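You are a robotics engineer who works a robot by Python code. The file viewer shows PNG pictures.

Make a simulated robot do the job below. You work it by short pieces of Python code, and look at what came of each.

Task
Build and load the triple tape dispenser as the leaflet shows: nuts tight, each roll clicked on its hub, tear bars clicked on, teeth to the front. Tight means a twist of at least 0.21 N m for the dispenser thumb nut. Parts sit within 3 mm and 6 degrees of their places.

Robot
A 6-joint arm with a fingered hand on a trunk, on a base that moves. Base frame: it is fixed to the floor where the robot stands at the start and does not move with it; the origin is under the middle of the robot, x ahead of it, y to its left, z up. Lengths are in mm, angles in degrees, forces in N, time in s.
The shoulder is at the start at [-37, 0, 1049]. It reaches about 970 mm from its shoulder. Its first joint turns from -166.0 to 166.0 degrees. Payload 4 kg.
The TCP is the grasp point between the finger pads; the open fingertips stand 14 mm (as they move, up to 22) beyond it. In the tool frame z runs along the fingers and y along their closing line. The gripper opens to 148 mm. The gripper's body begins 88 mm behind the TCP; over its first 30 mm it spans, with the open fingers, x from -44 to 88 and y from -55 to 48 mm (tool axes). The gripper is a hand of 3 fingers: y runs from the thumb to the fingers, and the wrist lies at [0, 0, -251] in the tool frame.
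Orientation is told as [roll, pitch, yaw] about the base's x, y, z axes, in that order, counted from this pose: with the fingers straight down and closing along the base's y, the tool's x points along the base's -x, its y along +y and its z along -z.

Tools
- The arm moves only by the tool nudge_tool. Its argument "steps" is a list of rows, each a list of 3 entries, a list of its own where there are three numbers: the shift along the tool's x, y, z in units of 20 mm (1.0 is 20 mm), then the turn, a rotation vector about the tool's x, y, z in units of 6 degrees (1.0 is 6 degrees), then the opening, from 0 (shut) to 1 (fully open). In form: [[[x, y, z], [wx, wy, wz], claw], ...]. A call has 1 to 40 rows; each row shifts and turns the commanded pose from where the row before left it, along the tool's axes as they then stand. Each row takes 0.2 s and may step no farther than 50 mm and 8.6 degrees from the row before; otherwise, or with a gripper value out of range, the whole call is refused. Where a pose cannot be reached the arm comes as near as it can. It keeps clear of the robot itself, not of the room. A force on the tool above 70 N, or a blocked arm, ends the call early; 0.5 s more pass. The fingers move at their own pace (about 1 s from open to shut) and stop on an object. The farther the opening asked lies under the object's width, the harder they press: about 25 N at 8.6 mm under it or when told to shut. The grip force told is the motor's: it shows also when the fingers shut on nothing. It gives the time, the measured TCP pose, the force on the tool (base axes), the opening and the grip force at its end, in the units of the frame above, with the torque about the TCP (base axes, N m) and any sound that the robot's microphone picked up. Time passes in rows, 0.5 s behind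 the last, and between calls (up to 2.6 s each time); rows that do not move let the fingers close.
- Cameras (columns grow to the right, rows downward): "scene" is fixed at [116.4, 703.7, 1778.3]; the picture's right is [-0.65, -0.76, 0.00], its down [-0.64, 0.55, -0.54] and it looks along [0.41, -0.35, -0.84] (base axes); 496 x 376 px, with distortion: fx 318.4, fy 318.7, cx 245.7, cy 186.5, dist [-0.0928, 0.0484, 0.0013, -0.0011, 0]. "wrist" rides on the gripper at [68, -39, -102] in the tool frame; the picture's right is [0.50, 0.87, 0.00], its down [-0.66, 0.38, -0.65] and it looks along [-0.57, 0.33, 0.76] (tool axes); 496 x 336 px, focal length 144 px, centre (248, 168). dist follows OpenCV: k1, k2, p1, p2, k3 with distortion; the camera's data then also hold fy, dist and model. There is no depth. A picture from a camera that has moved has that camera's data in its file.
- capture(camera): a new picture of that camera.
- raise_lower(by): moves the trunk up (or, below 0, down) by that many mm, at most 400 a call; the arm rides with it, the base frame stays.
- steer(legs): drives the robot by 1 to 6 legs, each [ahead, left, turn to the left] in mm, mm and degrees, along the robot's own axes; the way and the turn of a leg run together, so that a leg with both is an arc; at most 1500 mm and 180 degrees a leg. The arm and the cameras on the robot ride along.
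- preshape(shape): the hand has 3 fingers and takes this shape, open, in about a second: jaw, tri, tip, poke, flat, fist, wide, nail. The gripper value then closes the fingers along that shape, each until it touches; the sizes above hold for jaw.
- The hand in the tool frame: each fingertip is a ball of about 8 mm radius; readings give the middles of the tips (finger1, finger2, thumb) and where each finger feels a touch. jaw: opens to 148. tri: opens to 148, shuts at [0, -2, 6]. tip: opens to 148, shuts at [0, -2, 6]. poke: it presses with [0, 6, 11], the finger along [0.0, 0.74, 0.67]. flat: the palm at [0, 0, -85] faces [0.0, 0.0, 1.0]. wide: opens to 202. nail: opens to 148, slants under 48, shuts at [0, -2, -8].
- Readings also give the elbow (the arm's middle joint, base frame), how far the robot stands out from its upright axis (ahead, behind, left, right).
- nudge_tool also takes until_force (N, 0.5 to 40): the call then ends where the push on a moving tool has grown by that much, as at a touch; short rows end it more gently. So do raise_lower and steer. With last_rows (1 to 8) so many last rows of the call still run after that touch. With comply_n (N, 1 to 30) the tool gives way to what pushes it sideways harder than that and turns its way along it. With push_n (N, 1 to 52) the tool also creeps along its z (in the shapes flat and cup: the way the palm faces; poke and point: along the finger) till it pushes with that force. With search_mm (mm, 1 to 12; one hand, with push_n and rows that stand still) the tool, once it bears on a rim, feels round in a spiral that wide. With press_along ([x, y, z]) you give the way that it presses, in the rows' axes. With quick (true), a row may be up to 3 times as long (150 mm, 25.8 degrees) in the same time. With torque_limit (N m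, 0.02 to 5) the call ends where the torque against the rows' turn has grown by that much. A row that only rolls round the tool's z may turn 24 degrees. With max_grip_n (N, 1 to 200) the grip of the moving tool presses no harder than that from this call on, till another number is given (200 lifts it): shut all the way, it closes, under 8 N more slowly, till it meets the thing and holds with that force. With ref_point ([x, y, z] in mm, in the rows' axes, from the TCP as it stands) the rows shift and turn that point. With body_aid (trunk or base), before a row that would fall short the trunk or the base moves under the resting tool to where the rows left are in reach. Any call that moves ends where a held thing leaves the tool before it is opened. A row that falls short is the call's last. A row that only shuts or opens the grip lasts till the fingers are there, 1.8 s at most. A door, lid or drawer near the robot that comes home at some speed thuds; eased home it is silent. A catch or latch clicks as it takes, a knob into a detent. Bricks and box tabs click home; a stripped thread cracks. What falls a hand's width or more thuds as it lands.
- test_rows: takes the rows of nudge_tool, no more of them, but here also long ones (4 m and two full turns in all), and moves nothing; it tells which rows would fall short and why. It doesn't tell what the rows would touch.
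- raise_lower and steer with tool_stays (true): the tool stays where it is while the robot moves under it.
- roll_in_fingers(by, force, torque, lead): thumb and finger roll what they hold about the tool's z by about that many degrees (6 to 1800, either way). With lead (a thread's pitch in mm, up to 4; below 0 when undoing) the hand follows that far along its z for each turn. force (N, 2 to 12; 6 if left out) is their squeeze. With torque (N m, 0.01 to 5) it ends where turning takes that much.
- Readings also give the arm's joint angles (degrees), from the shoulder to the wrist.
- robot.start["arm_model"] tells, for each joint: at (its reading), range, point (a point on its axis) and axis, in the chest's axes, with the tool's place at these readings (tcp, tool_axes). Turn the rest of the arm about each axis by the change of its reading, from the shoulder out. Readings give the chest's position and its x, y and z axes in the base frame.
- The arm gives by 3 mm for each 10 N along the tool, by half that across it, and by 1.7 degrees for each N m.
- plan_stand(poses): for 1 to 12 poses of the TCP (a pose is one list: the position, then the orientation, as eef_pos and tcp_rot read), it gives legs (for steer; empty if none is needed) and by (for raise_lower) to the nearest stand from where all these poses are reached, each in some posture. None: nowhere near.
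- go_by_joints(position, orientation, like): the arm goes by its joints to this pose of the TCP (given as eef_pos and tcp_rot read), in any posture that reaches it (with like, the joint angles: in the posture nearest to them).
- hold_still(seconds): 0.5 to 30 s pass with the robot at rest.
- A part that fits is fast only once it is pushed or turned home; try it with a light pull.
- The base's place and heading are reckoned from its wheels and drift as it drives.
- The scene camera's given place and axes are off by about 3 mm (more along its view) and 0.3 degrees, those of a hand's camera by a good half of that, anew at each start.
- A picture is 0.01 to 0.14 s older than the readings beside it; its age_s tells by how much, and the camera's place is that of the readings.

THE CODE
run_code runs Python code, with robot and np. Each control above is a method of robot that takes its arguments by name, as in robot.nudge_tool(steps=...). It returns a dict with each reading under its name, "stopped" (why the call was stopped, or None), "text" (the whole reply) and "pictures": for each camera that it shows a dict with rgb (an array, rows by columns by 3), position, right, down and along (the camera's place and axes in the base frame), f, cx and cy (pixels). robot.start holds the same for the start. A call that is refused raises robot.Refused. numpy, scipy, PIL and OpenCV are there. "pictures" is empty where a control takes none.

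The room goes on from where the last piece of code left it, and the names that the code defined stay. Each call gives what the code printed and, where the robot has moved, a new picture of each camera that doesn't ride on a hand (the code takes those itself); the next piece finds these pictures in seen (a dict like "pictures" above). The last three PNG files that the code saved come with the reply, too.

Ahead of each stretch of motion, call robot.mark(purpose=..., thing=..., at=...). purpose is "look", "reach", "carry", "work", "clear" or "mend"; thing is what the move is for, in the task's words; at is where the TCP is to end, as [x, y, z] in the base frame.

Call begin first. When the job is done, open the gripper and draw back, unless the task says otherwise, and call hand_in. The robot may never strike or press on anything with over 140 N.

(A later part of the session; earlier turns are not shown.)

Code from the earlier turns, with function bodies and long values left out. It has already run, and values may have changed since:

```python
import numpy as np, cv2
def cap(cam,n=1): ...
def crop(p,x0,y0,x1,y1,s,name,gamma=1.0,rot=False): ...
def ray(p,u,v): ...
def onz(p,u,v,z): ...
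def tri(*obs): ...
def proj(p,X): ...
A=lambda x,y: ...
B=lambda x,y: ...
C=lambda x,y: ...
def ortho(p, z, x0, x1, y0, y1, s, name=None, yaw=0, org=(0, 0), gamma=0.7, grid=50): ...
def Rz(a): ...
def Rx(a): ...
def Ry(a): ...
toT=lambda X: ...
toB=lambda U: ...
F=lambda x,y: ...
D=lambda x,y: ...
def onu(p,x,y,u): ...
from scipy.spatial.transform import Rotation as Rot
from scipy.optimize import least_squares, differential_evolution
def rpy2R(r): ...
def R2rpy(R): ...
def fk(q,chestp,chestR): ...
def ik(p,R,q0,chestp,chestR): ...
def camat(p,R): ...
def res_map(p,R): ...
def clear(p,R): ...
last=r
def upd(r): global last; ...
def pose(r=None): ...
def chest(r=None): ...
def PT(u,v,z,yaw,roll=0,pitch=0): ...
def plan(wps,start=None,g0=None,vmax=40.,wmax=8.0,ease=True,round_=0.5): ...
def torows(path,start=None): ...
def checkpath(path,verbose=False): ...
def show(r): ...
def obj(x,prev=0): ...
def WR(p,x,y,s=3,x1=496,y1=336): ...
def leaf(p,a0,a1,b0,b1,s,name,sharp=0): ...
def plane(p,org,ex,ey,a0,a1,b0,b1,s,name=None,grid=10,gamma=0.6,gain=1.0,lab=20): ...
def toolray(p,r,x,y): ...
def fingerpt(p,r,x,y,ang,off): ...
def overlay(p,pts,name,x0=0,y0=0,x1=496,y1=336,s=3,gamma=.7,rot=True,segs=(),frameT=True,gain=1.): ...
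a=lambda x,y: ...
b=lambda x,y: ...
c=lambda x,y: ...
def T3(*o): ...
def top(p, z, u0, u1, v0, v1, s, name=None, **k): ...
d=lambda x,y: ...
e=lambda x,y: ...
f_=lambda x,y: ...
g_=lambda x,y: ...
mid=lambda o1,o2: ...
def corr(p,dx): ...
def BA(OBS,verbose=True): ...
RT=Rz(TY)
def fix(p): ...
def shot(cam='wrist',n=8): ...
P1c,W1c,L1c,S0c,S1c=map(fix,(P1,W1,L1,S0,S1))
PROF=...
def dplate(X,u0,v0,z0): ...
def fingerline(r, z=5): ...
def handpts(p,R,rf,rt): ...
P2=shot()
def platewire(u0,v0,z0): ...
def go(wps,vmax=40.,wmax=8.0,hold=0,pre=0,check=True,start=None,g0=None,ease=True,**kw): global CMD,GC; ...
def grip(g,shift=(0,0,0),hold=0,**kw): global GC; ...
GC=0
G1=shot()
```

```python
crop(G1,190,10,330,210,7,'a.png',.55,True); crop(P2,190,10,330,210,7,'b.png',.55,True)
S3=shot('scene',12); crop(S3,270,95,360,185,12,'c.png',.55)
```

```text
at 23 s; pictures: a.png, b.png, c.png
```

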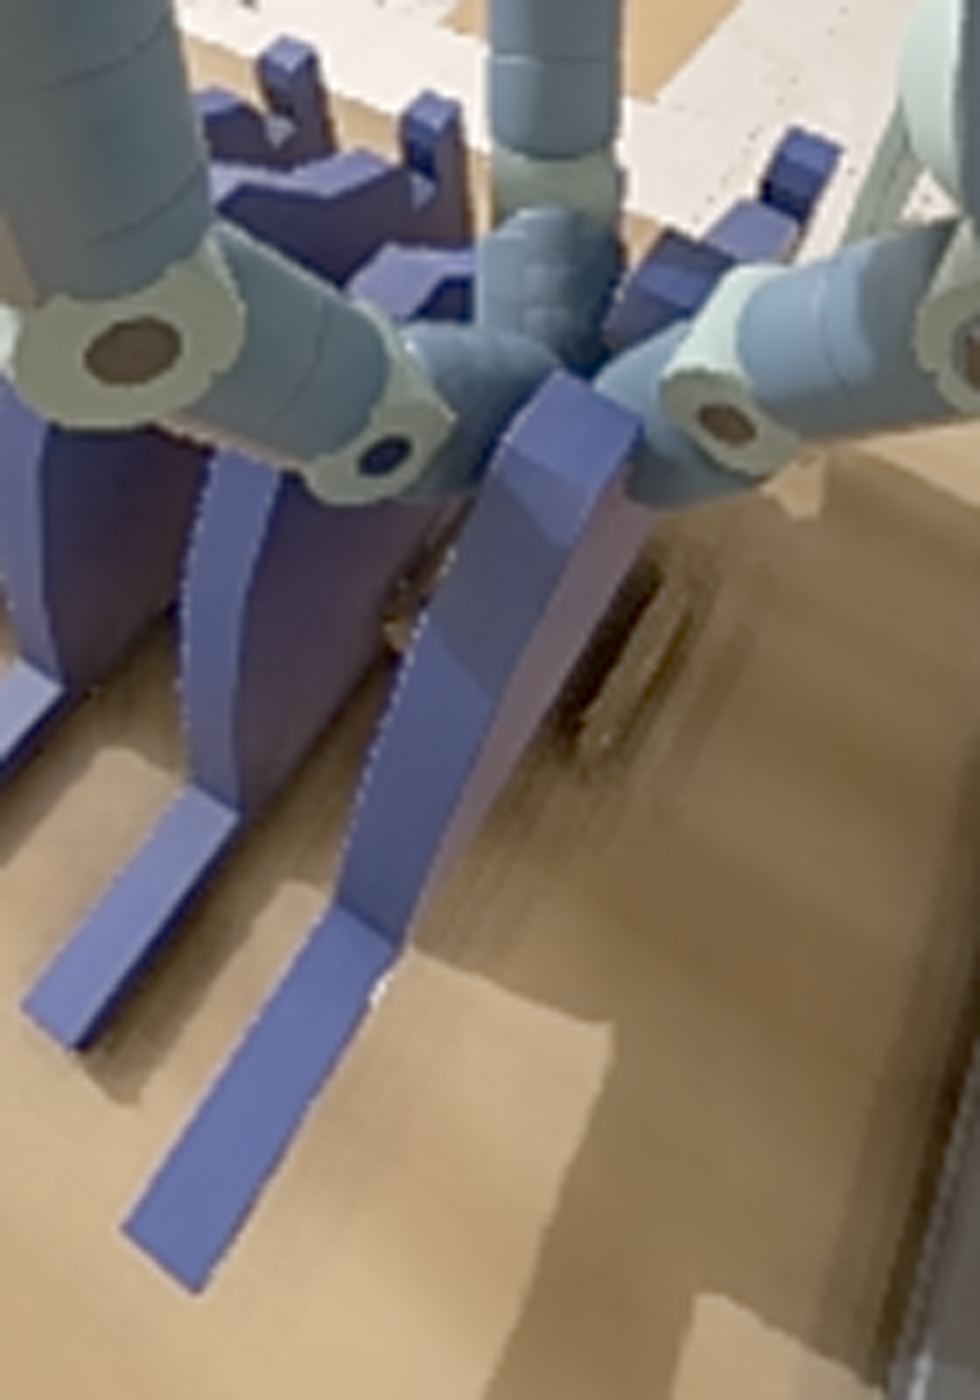

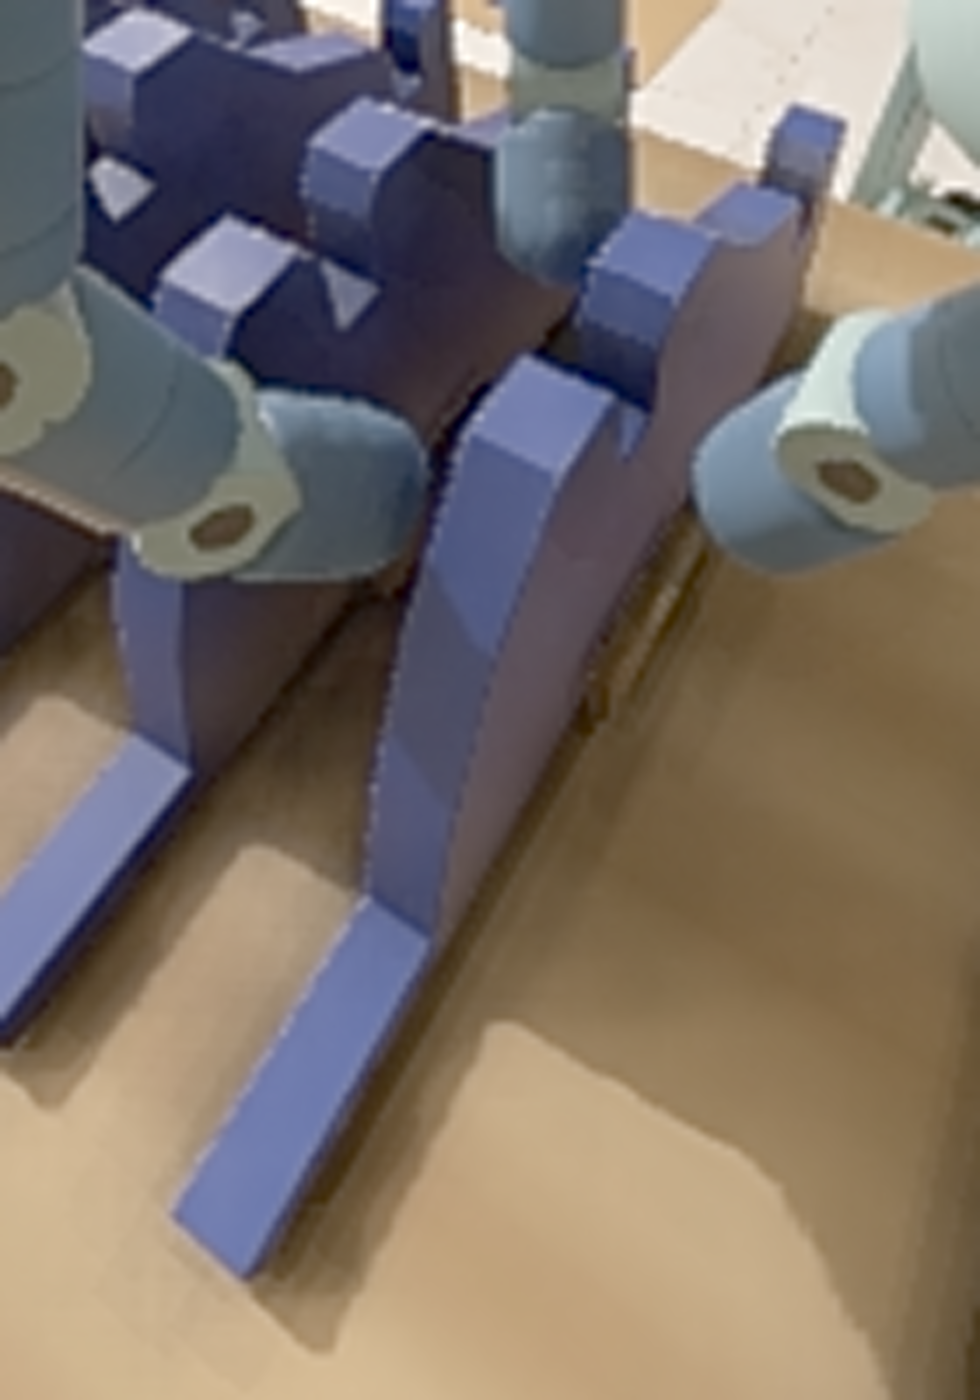

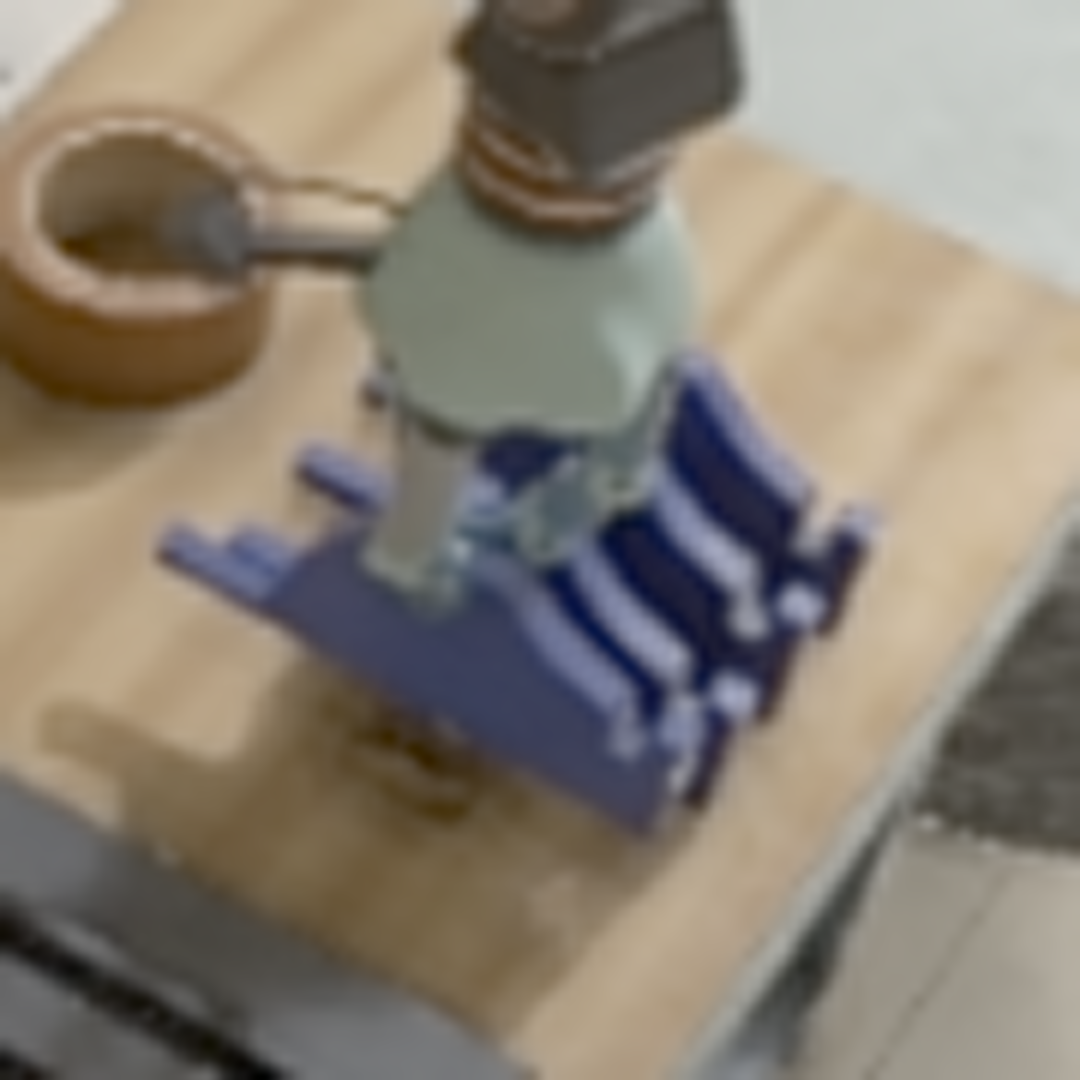

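```python
h=lambda p,x,y:WR(p,x,y,7,330,210)
P2pk=[((173,1215),819,-6),((245,1280),819,6),((368,893),819,-6),((432,935),819,6),((463,432),891,-6),((553,477),891,6),((527,353),891,-6),((617,395),891,6),((792,103),861,-6),((847,120),861,6),((637,213),891,-6)]
MP=np.array([toT(onz(*h(P2,*pt),z)) for pt,z,sv in P2pk])-[540,-82,811]; print(MP)
MP[:,1]=[k[2] for k in P2pk]
for i in (0,2,4,6,8): MP[i,0]=MP[i+1,0]=(MP[i,0]+MP[i+1,0])/2
def fitpose(obs,x0,prior=None):
    # obs: (model point, (p,u,v)); x: origin in table frame + rotvec deg
    def res(x):
        R=Rot.from_rotvec(np.radians(x[3:])).as_matrix()
        o=np.concatenate([proj(p,toB(x[:3]+R@np.array(m,float)))[0]-[u,v] for m,(p,u,v) in obs])
        return o if prior is None else np.r_[o,(x-x0)*0.3/np.array(prior)]
    s=least_squares(res,np.array(x0,float)); J=s.jac; sd=np.sqrt(np.diag(np.linalg.inv(J.T@J)))*0.3
    print('fit',np.round(s.x,2).tolist(),'sd',np.round(sd,2).tolist(),'rms',round(float(np.sqrt(np.mean(s.fun**2))),2)); return s.x
G1pk=[(120,1228),(195,1296),(337,900),(400,945),(503,443),(592,487),(557,367),(643,415),(792,127),(845,148),(667,230)]
x_=fitpose([(m,h(P2,*k[0])) for m,k in zip(MP,P2pk)],[540,-82,811,0,0,0])
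x_=fitpose([(m,h(G1,*k)) for m,k in zip(MP,G1pk)],[540,-82,844,0,0,0])
def wire(x,L):
    R=Rot.from_rotvec(np.radians(x[3:])).as_matrix(); return [np.array(l,float)@R.T+x[:3] for l in L]
overlay(S3,[],'a.png',270,95,360,185,12,.55,rot=False,segs=wire(x_,platewire(0,0,0)));
P_,R_=pose(); Rp=Rot.from_rotvec(np.radians(x_[3:])).as_matrix()
print('tips in plate frame',[Rp.T@(toT(P_+R_@np.array(t))-x_[:3]) for t in last['fingertips']])
```

```text
[[ 94.5  -5.3   8. ]
 [ 94.4   6.1   8. ]
 [ 55.6  -5.8   8. ]
 [ 55.2   5.1   8. ]
 [ 20.2  -6.6  80. ]
 [ 20.1   4.8  80. ]
 [  7.5  -6.2  80. ]
 [  7.4   5.6  80. ]
 [-88.9  -6.6  50. ]
 [-89.4   4.3  50. ]
 [-19.4  -5.8  80. ]]
fit [540.02, -82.35, 810.95, 0.18, -0.05, 0.34] sd [0.1, 0.22, 0.24, 0.19, 0.12, 0.12] rms 0.41
fit [545.13, -85.41, 841.42, -5.45, -3.19, 0.59] sd [0.09, 0.22, 0.24, 0.18, 0.12, 0.12] rms 0.54
tips in plate frame [array([  7.2, -12.9,  69.5]), array([ -3.3, -12.7,  67.6]), array([ 0.3,  3.8, 68.8])]
at 23 s; pictures: a.png
```

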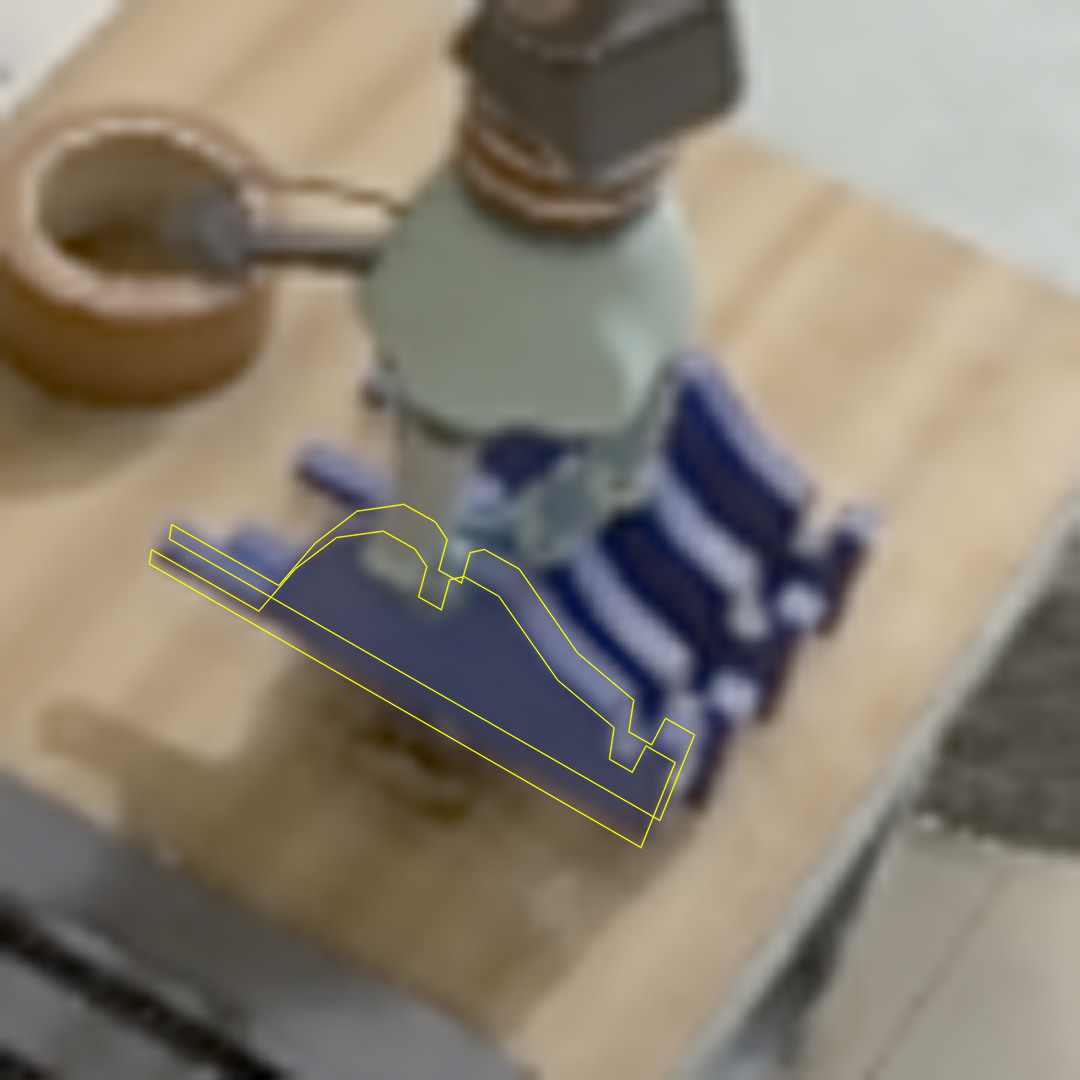

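```python
def Tpose(r=None):
    p,R=pose(r); return toT(p),RT.T@R
def inhand(x,r=None):
    p,R=Tpose(r); Ro=Rot.from_rotvec(np.radians(x[3:])).as_matrix(); return R.T@(x[:3]-p),R.T@Ro
def objto(ih,pos,Ro=np.eye(3)):
    R=Ro@ih[1].T; return toB(np.array(pos,float)-R@ih[0]),RT@R
def objnow(ih,r=None):
    p,R=Tpose(r); return np.r_[p+R@ih[0],np.degrees(Rot.from_matrix(R@ih[1]).as_rotvec())]
IH=inhand(x_)
robot.mark(purpose='carry',thing='side plate',at=list(objto(IH,[576,62.3,823])[0]))
go([objto(IH,[546,-62,864]),objto(IH,[556,20,868]),objto(IH,[576,62.3,848])],vmax=25)
G2=shot(); xo=objnow(IH); print(xo)
def slotwire(v,z=834,u0=486,u1=670,w=6.5): return [[(u0,v-w,z),(u1,v-w,z),(u1,v+w,z),(u0,v+w,z),(u0,v-w,z)]]
overlay(G2,[],'a.png',100,0,400,230,5,.55,segs=wire(xo,platewire(0,0,0))+sum([slotwire(v) for v in (62.3,103.6,168.9,210.3)],[]));
crop(G2,100,0,400,230,5,'b.png',.5,True)
```

```text
rows 8 ik err 0.0 qmin [ -3.7  19.4 125.7   7.6  26.4  63.9] qmax [ 15.2  24.  129.9  11.1  31.5  81.6]
t 24.7 T: [575.   53.8 920.3] rpyT [ -5.4  -3.3 179.8] F [ 0.2 -0.3 -0.7] M [0.03, -0.01, 0.01] w 10.4 ff 22.2 q [-3.8, 24.2, 0.0, 125.7, 10.9, 28.6, 81.9]
    fingertips: [[7.5, 4.3, 2.6], [-3.4, 2.8, 3.4], [0.6, -12.2, 5.3]]
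    touch: [-, -, [0.8, -14.7, 8.7]]
    joints allow a turn about the tool's z of: [90.0, -250.0]
    stops so far: 1
[574.8  62.4 847.4  -0.2   0.2  -0. ]
at 25 s; pictures: scene, a.png, b.png
```

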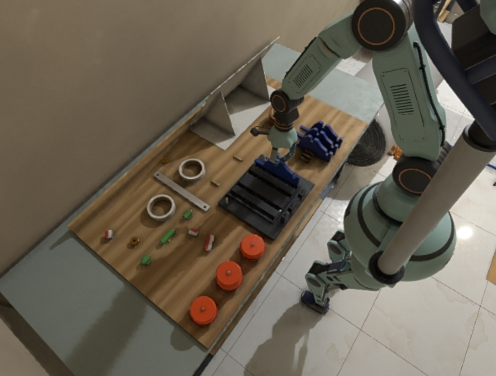

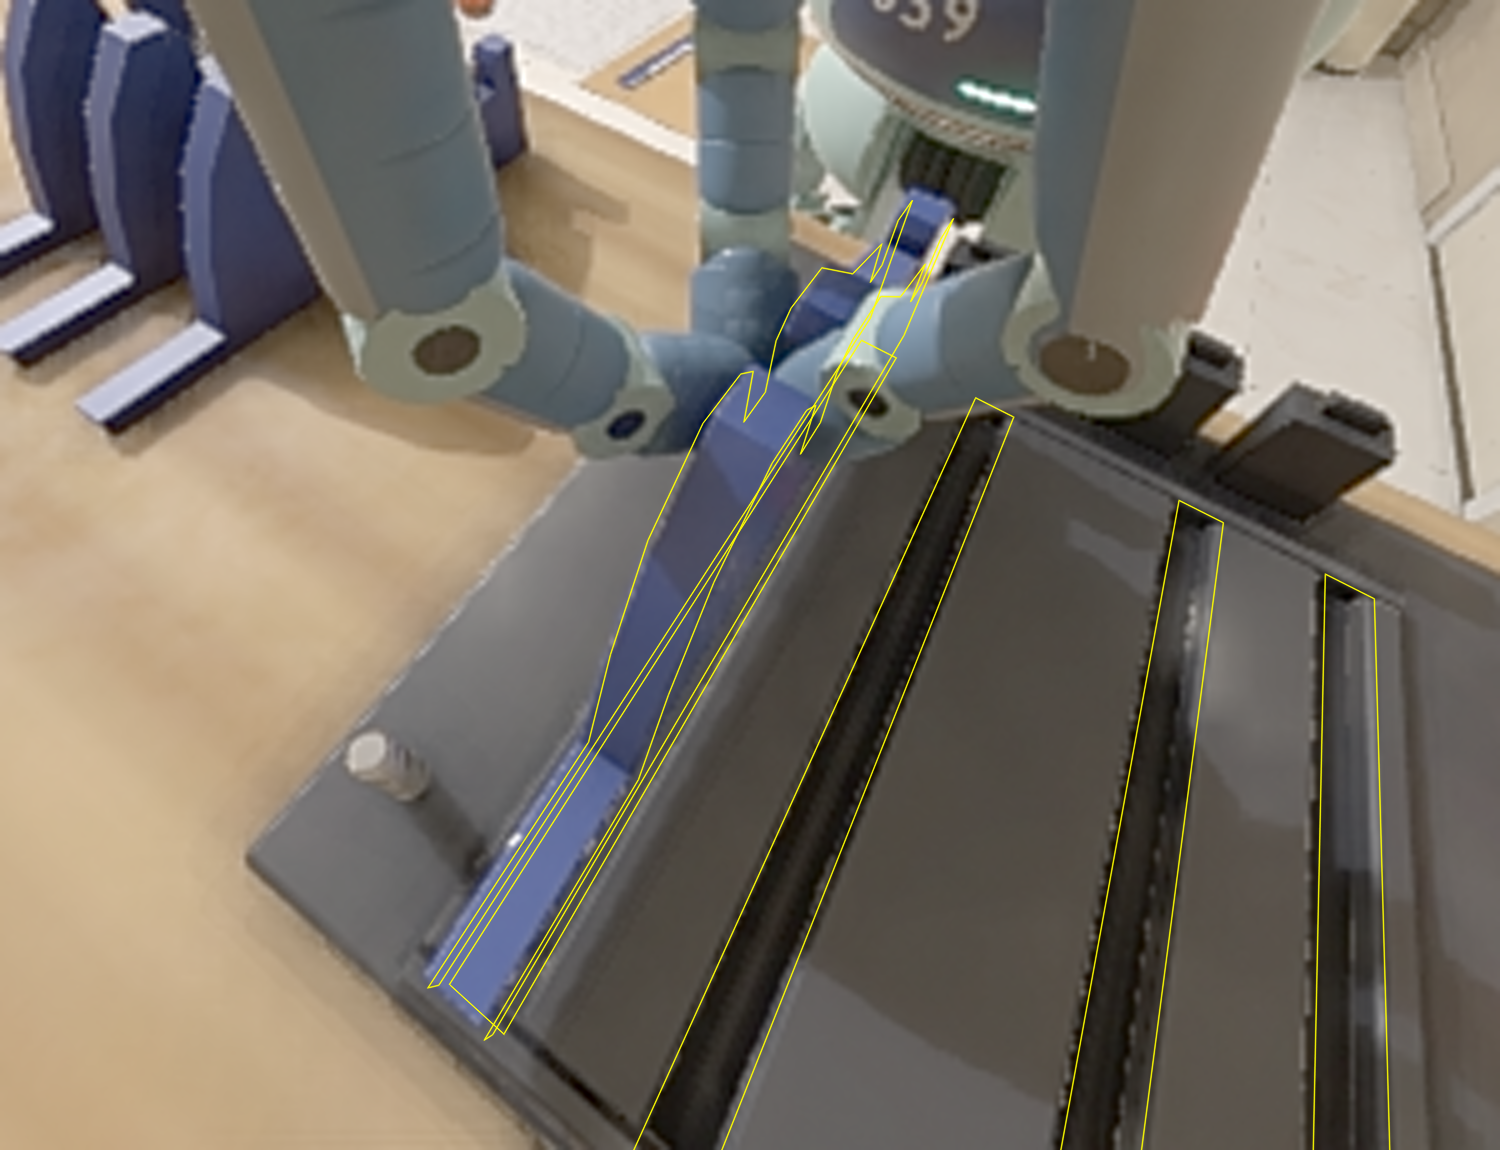

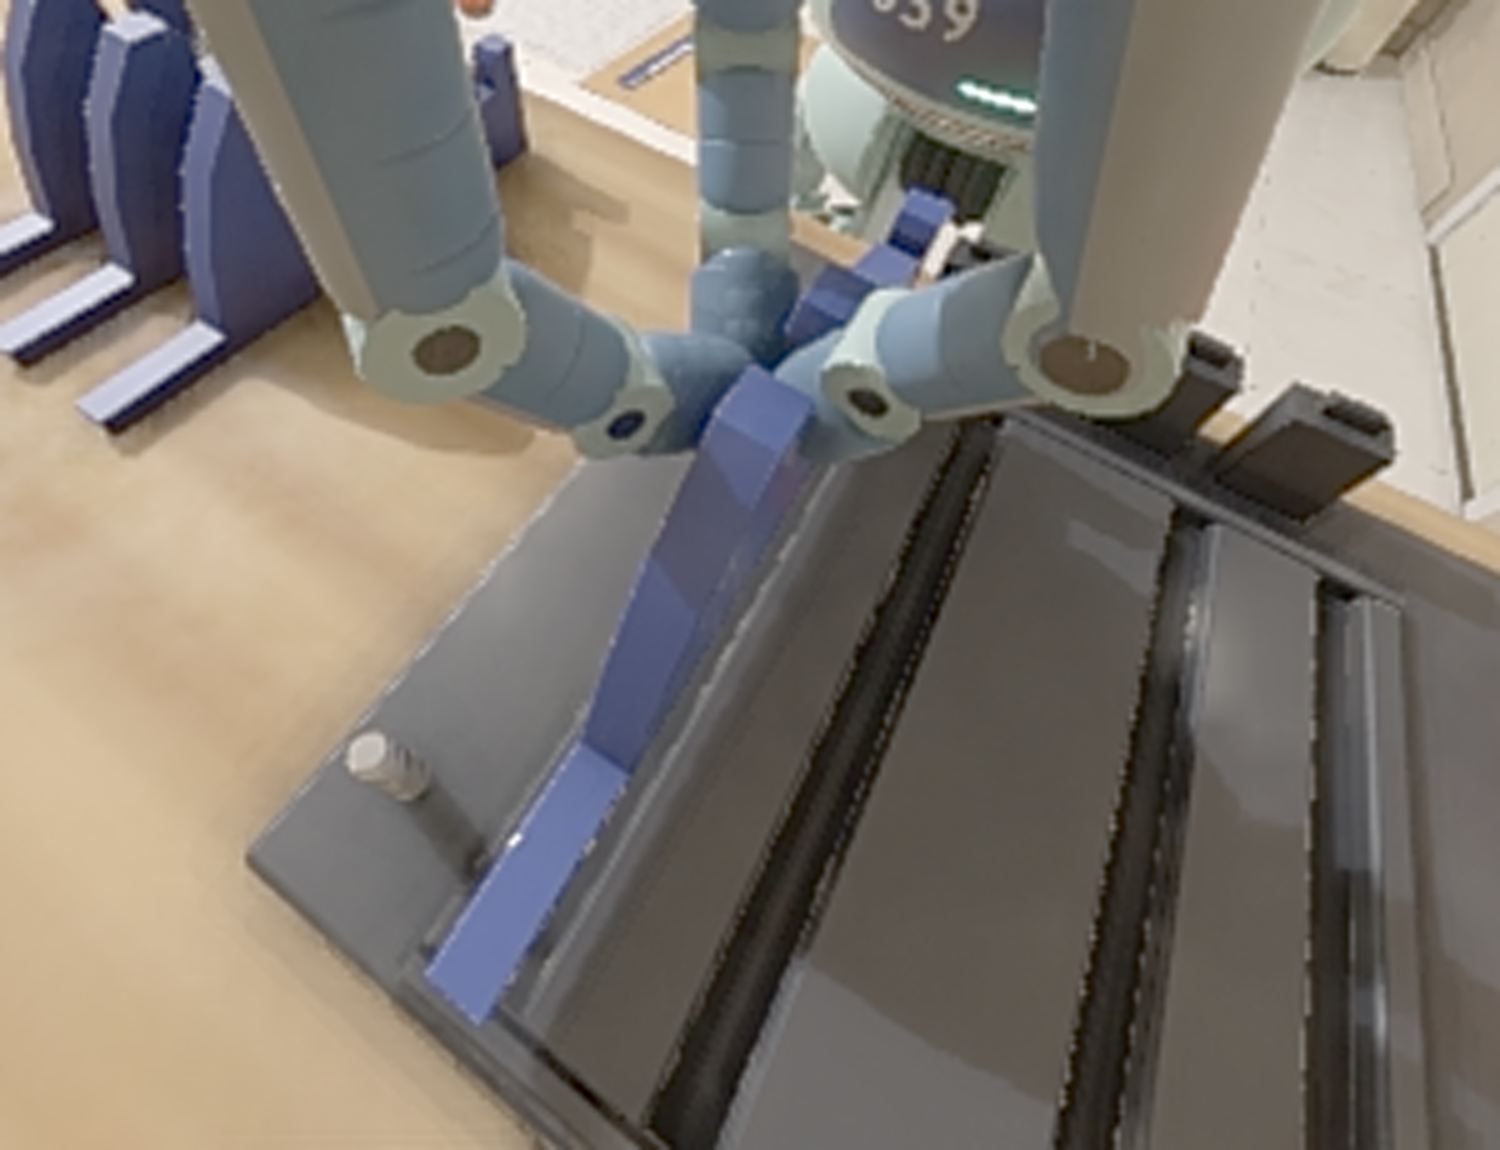

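```python
k5=lambda p,x,y:WR(p,x,y,5,400,230)
G2pk=[(426,973),(478,1026),(583,742),(630,772),(712,420),(780,456),(753,365),(813,402),(913,186),(952,202),(826,262)]
x_=fitpose([(m,k5(G2,*k)) for m,k in zip(MP,G2pk)],xo)
top(G2,834,470,690,0,240,6,'a.png',gamma=.45)
print('studtop',T3(k5(G2,367,750),(W1c,)+g_(1035,422)[1:],(L1c,)+d(962,505)[1:]), toT(onz(*k5(G2,367,750),856)),toT(onz(*k5(G2,412,783),823)))
print('bcBR',T3(k5(G2,247,858),(W1c,)+g_(1062,412)[1:],(L1c,)+d(893,640)[1:]))
print('s3',T3(k5(G2,1198,514),(P1c,)+mid(c(1128,570),c(1215,612))[1:],(W1c,)+mid(g_(438,728),g_(400,703))[1:]))
crop(G2,200,0,340,70,11,'b.png',.4,True)
```

```text
fit [573.73, 59.78, 848.78, -2.53, 0.65, 0.57] sd [0.1, 0.21, 0.24, 0.18, 0.12, 0.12] rms 0.53
studtop (array([652.1,  22.9, 857.4]), [0.8, 0.5, 0.5]) [651.3  22.3 856. ] [651.6  23.2 823. ]
bcBR (array([678.6,   4.3, 820.6]), [0.6, 1.4, 1.0])
s3 (array([486.3, 168.3, 833.4]), [0.7, 0.5, 0.7])
at 25 s; pictures: a.png, b.png
```

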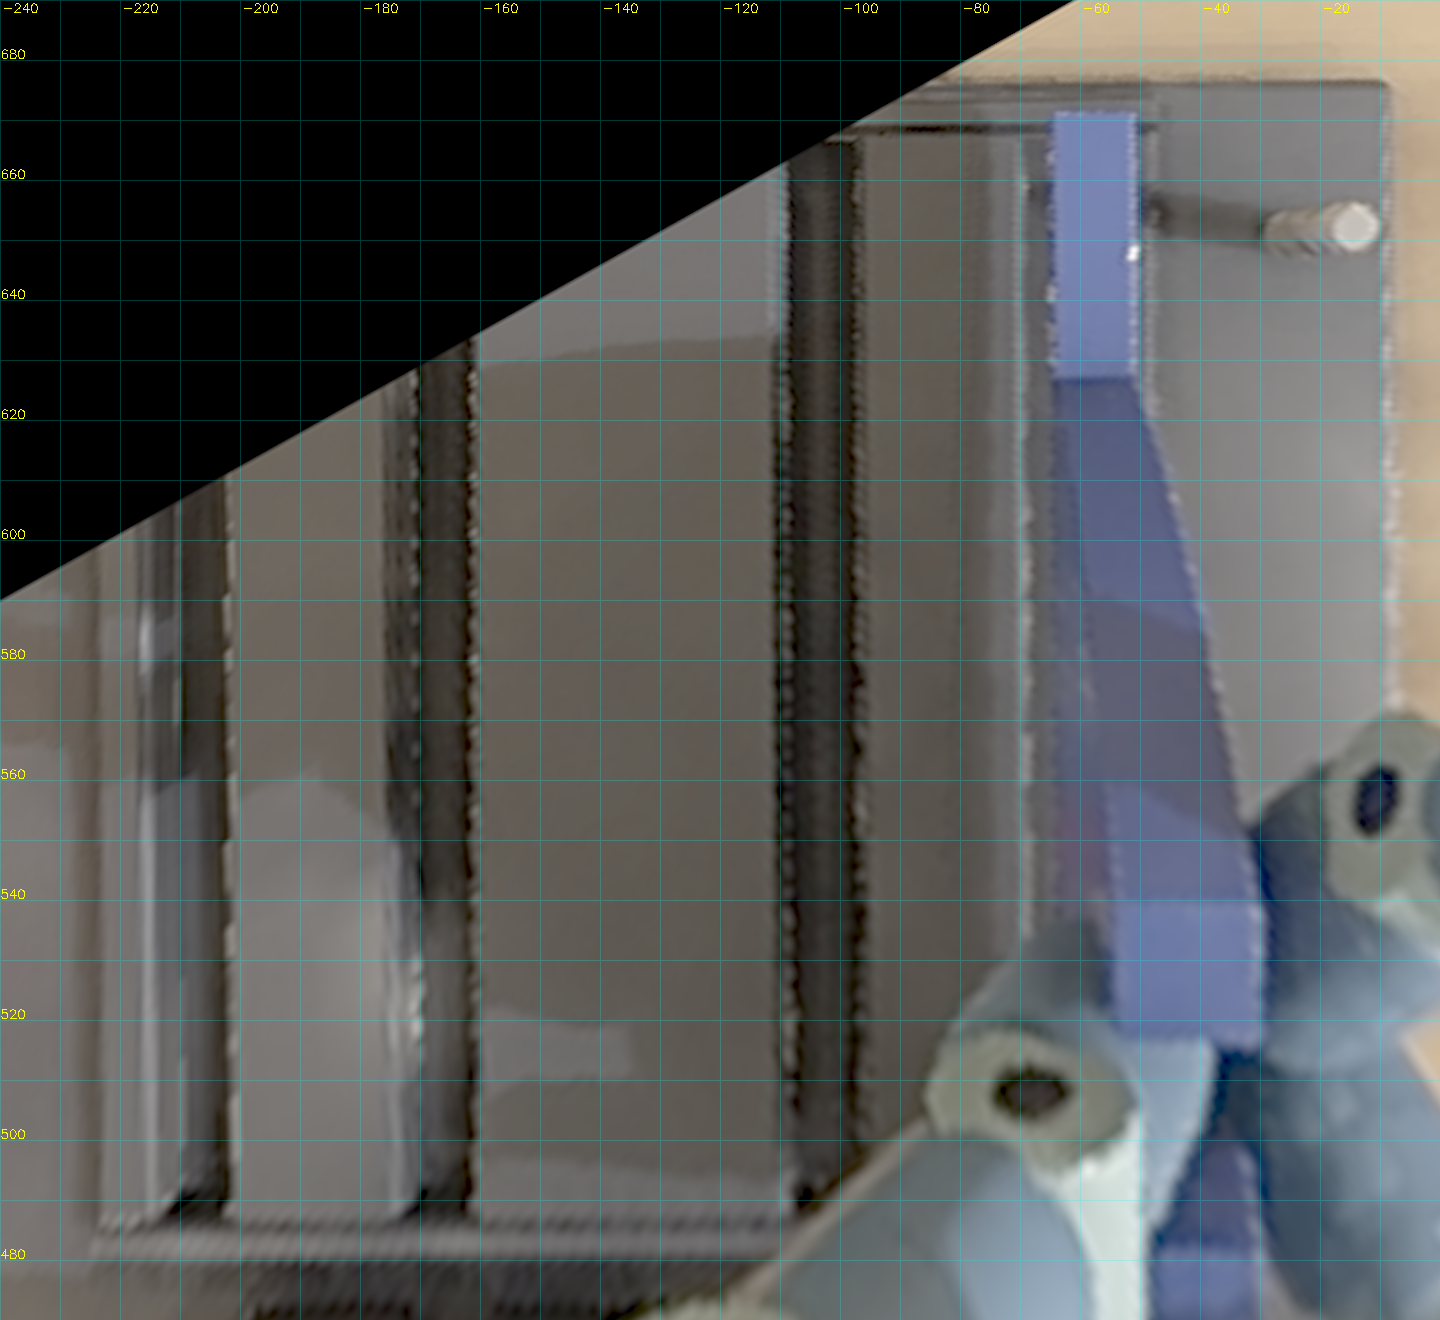

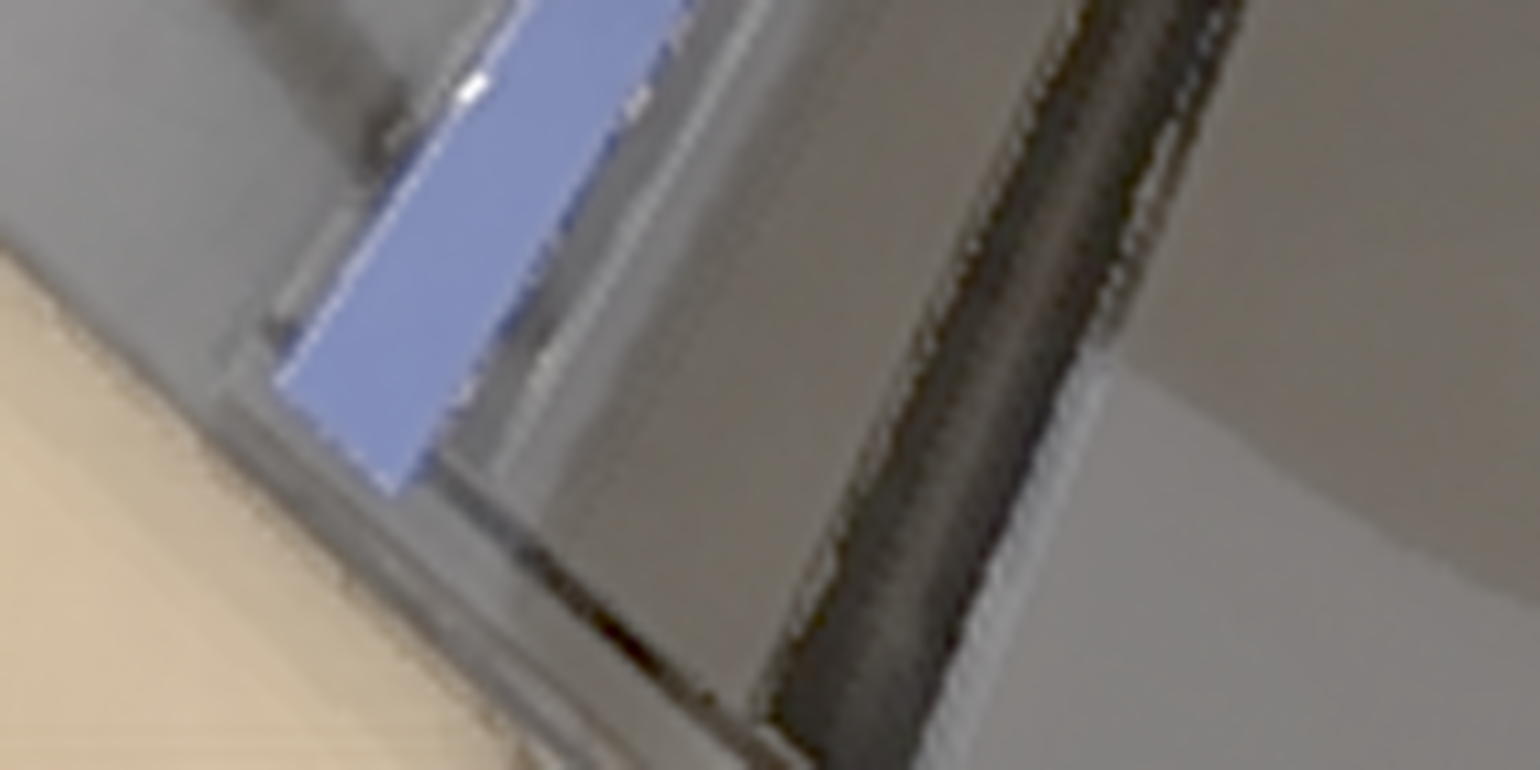

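```python
IH=inhand(x_)
go([objto(IH,[573,62.5,839]),objto(IH,[573,62.5,820])],vmax=5,until_force=5)
G3=shot(); xo=objnow(IH); print(xo)
overlay(G3,[],'a.png',100,0,400,230,5,.55,segs=wire(np.array([573,62.5,822.5,0,0,0]),platewire(0,0,0)));
crop(G3,100,0,400,230,5,'b.png',.5,True)
```

```text
rows 7 ik err 0.0 qmin [ -3.4  24.3 126.   12.4  24.1  72.6] qmax [ -2.2  28.1 126.6  19.3  28.1  80.3]
t 26.7 T: [573.7  53.9 896. ] rpyT [ -7.9  -2.7 179.5] F [-0.7  0.4  1.2] M [0.05, 0.03, -0.01] w 10.4 ff 21.7 q [-2.2, 27.6, 0.0, 126.4, 18.6, 24.7, 73.3]
    fingertips: [[7.5, 4.3, 2.6], [-3.4, 2.8, 3.4], [0.0, -13.4, 5.0]]
    touch: [-, -, [0.9, -13.8, 10.5]]
    joints allow a turn about the tool's z of: [100.0, -240.0]
    stops so far: 1
    stopped in row 7: the force on the tool changed by as much as was asked; the commanded pose now lies on the row's line, as far along as the tool got
[573.3  63.  824.8  -0.    0.    0.1]
at 27 s; pictures: scene, a.png, b.png
```

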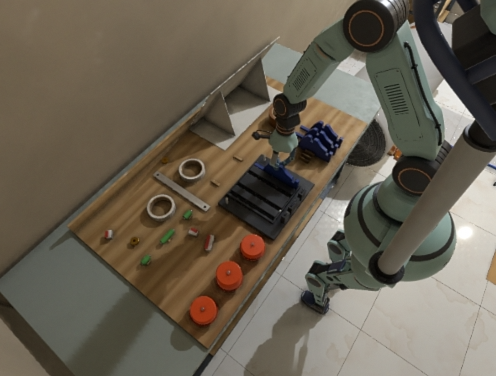

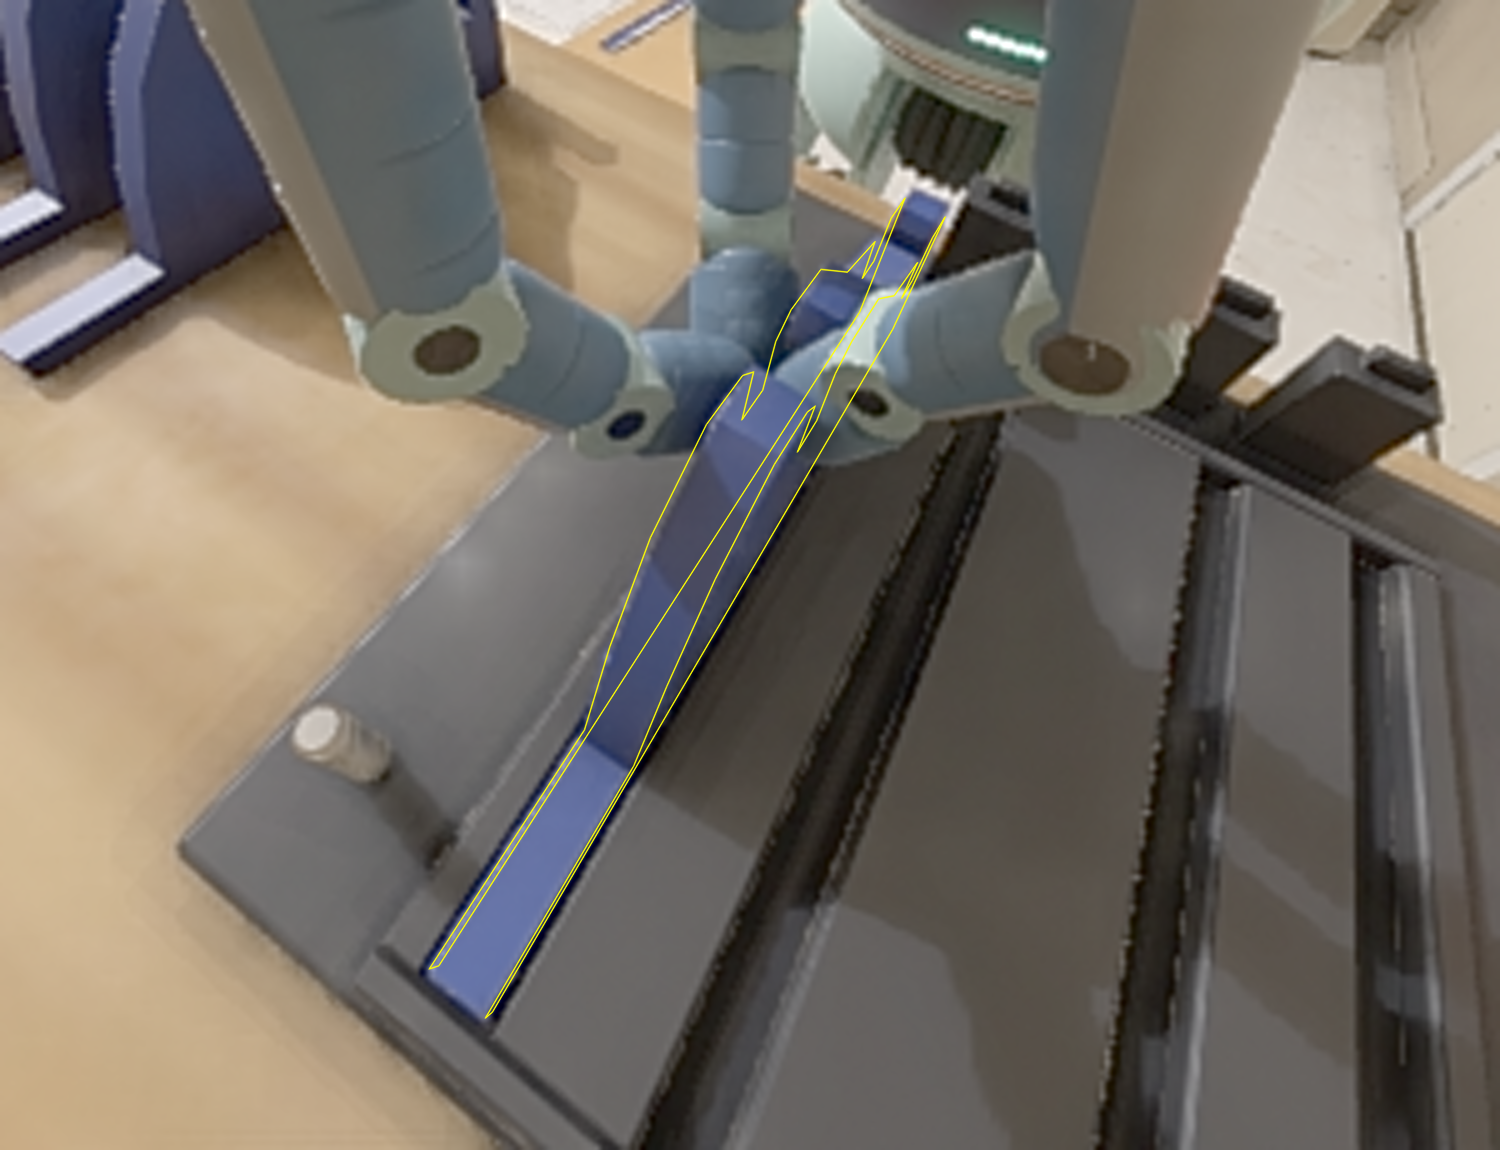

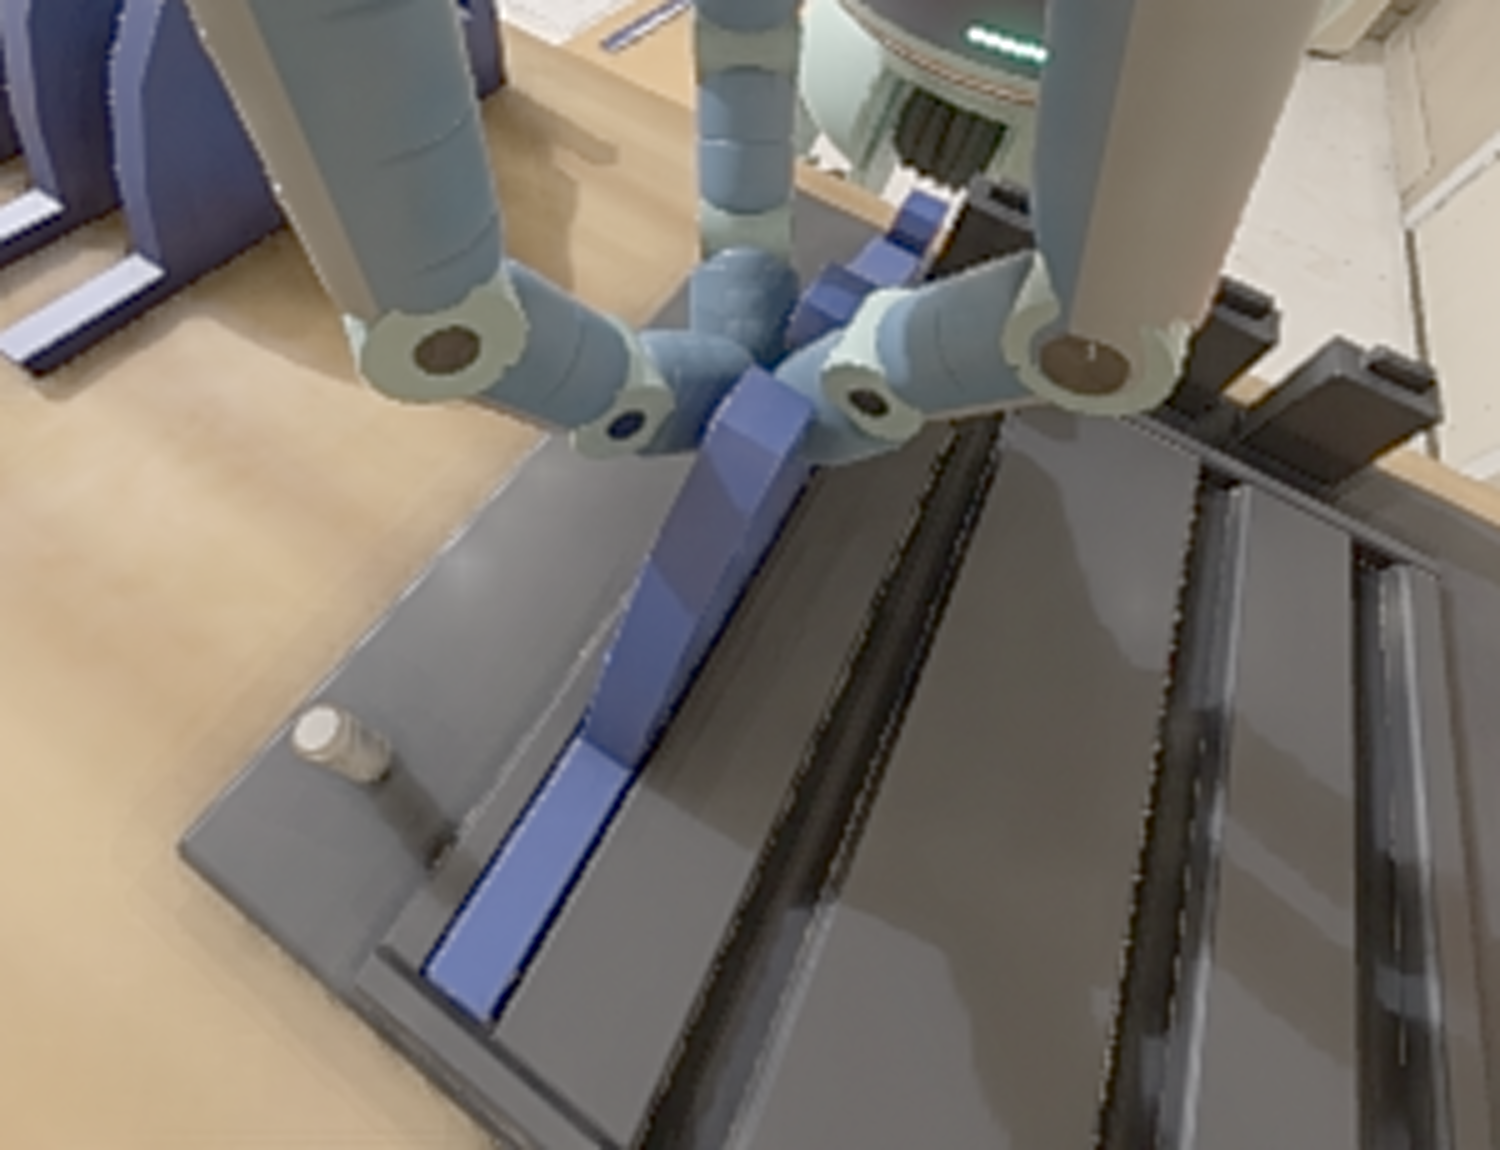

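```python
robot.mark(purpose='clear',thing='side plate',at=list(toB([572,50,935])))
grip(32/148)
robot.mark(purpose='reach',thing='side plate',at=list(toB([532,-132,869])))
p,R=Tpose()
go([(toB(p+[0,-1,36]),RT@R),PT(552,-50,945,-180),PT(532,-132,912,-180)],vmax=35)
H2=shot()
overlay(H2,[],'a.png',0,0,400,230,4,.55,segs=wire(np.array([573,62.5,824.8,0,0,0]),platewire(0,0,0))+platewire(540,-126.7,811));
```

```text
t 27.6 T: [574.6  53.8 895.5] rpyT [ -7.9  -2.7 179.4] F [ 0.2 -1.7 -0.2] M [-0.03, 0.03, 0.0] w 33.0 ff 0.1 q [-2.3, 27.5, 0.0, 126.6, 18.5, 24.5, 73.4]
    mean force: [0.69, 0.09, 0.04]
    fingertips: [[20.7, 11.3, 5.6], [-20.1, 11.5, 5.8], [-0.1, -25.4, 5.7]]
    touch: [-, -, [-0.3, -27.4, 2.8]]
    joints allow a turn about the tool's z of: [100.0, -240.0]
    stops so far: 1
rows 8 ik err 0.0 qmin [ -2.2  17.6 126.3   2.   21.7  61. ] qmax [ 21.8  24.2 131.1  16.6  29.7  79.4]
t 29.6 T: [ 530.7 -132.6  911.2] rpyT [ -0.1   0.2 180. ] F [-0.2 -0.4 -1.3] M [-0.01, 0.01, -0.04] w 31.8 ff 0.1 q [22.2, 23.5, 0.0, 130.5, 5.9, 21.2, 59.9]
    fingertips: [[20.7, 11.3, 5.6], [-20.9, 11.7, 6.0], [0.2, -23.0, 6.3]]
    touch: [-, -, [-0.2, -24.4, 2.5]]
    joints allow a turn about the tool's z of: [110.0, -230.0]
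    stops so far: 1
at 30 s; pictures: scene, a.png
```

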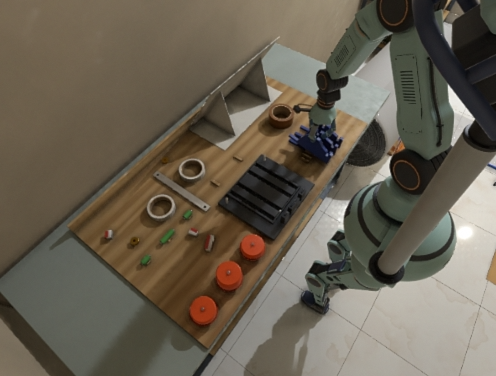

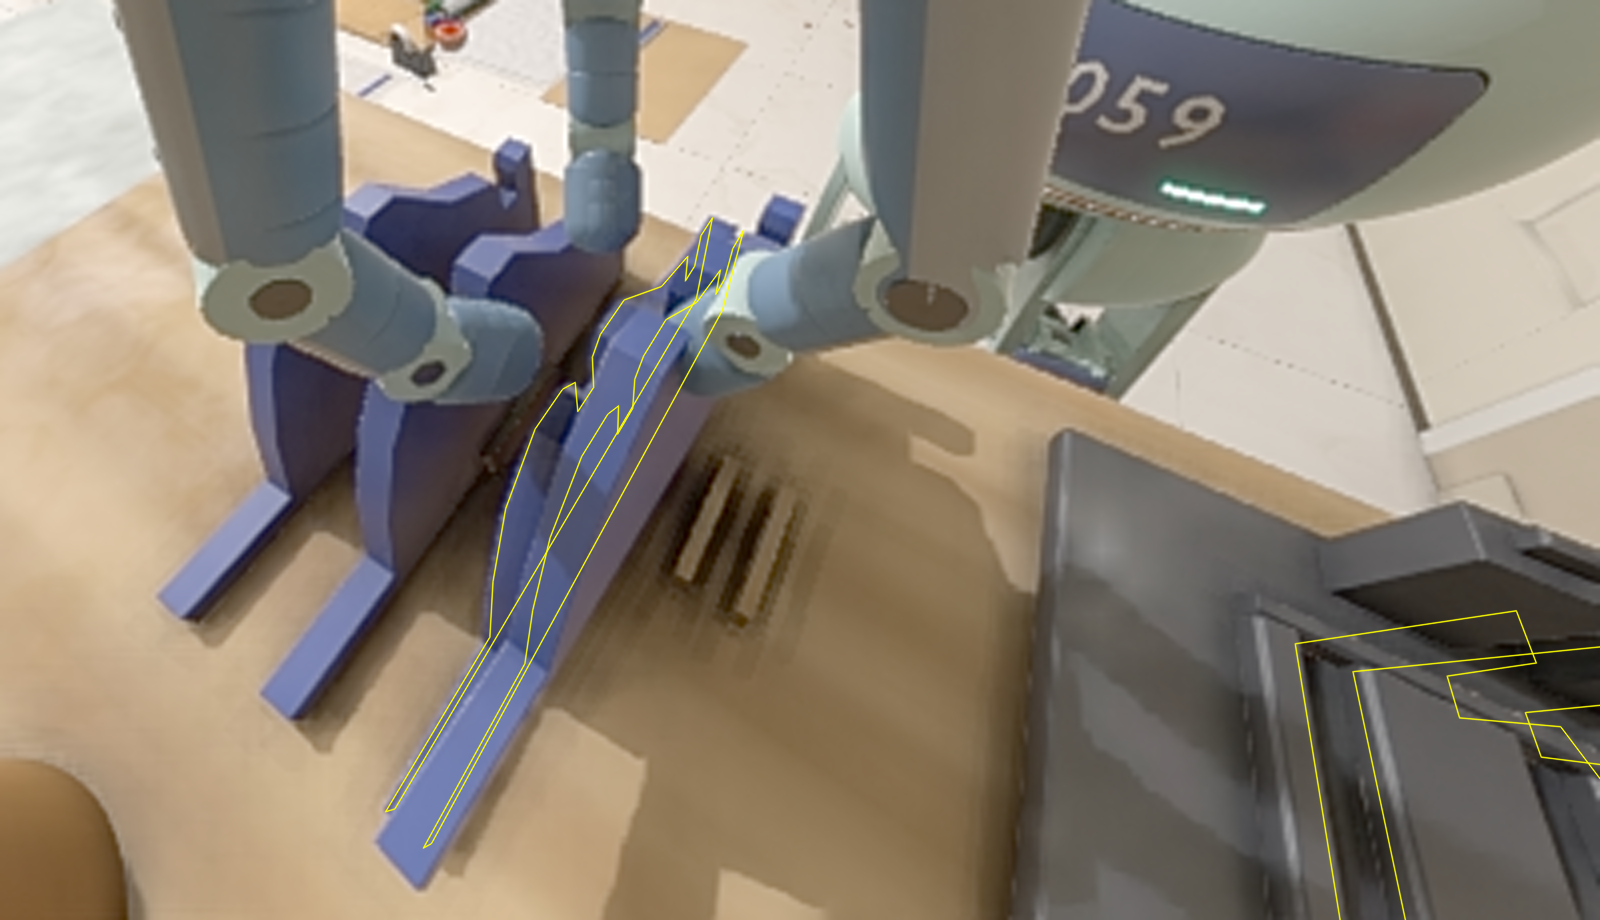

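```python
crop(H2,170,0,320,200,7,'a.png',.55,True)
S3=shot('scene',12); crop(S3,270,95,360,185,12,'c.png',.55)
```

```text
at 30 s; pictures: a.png, c.png
```

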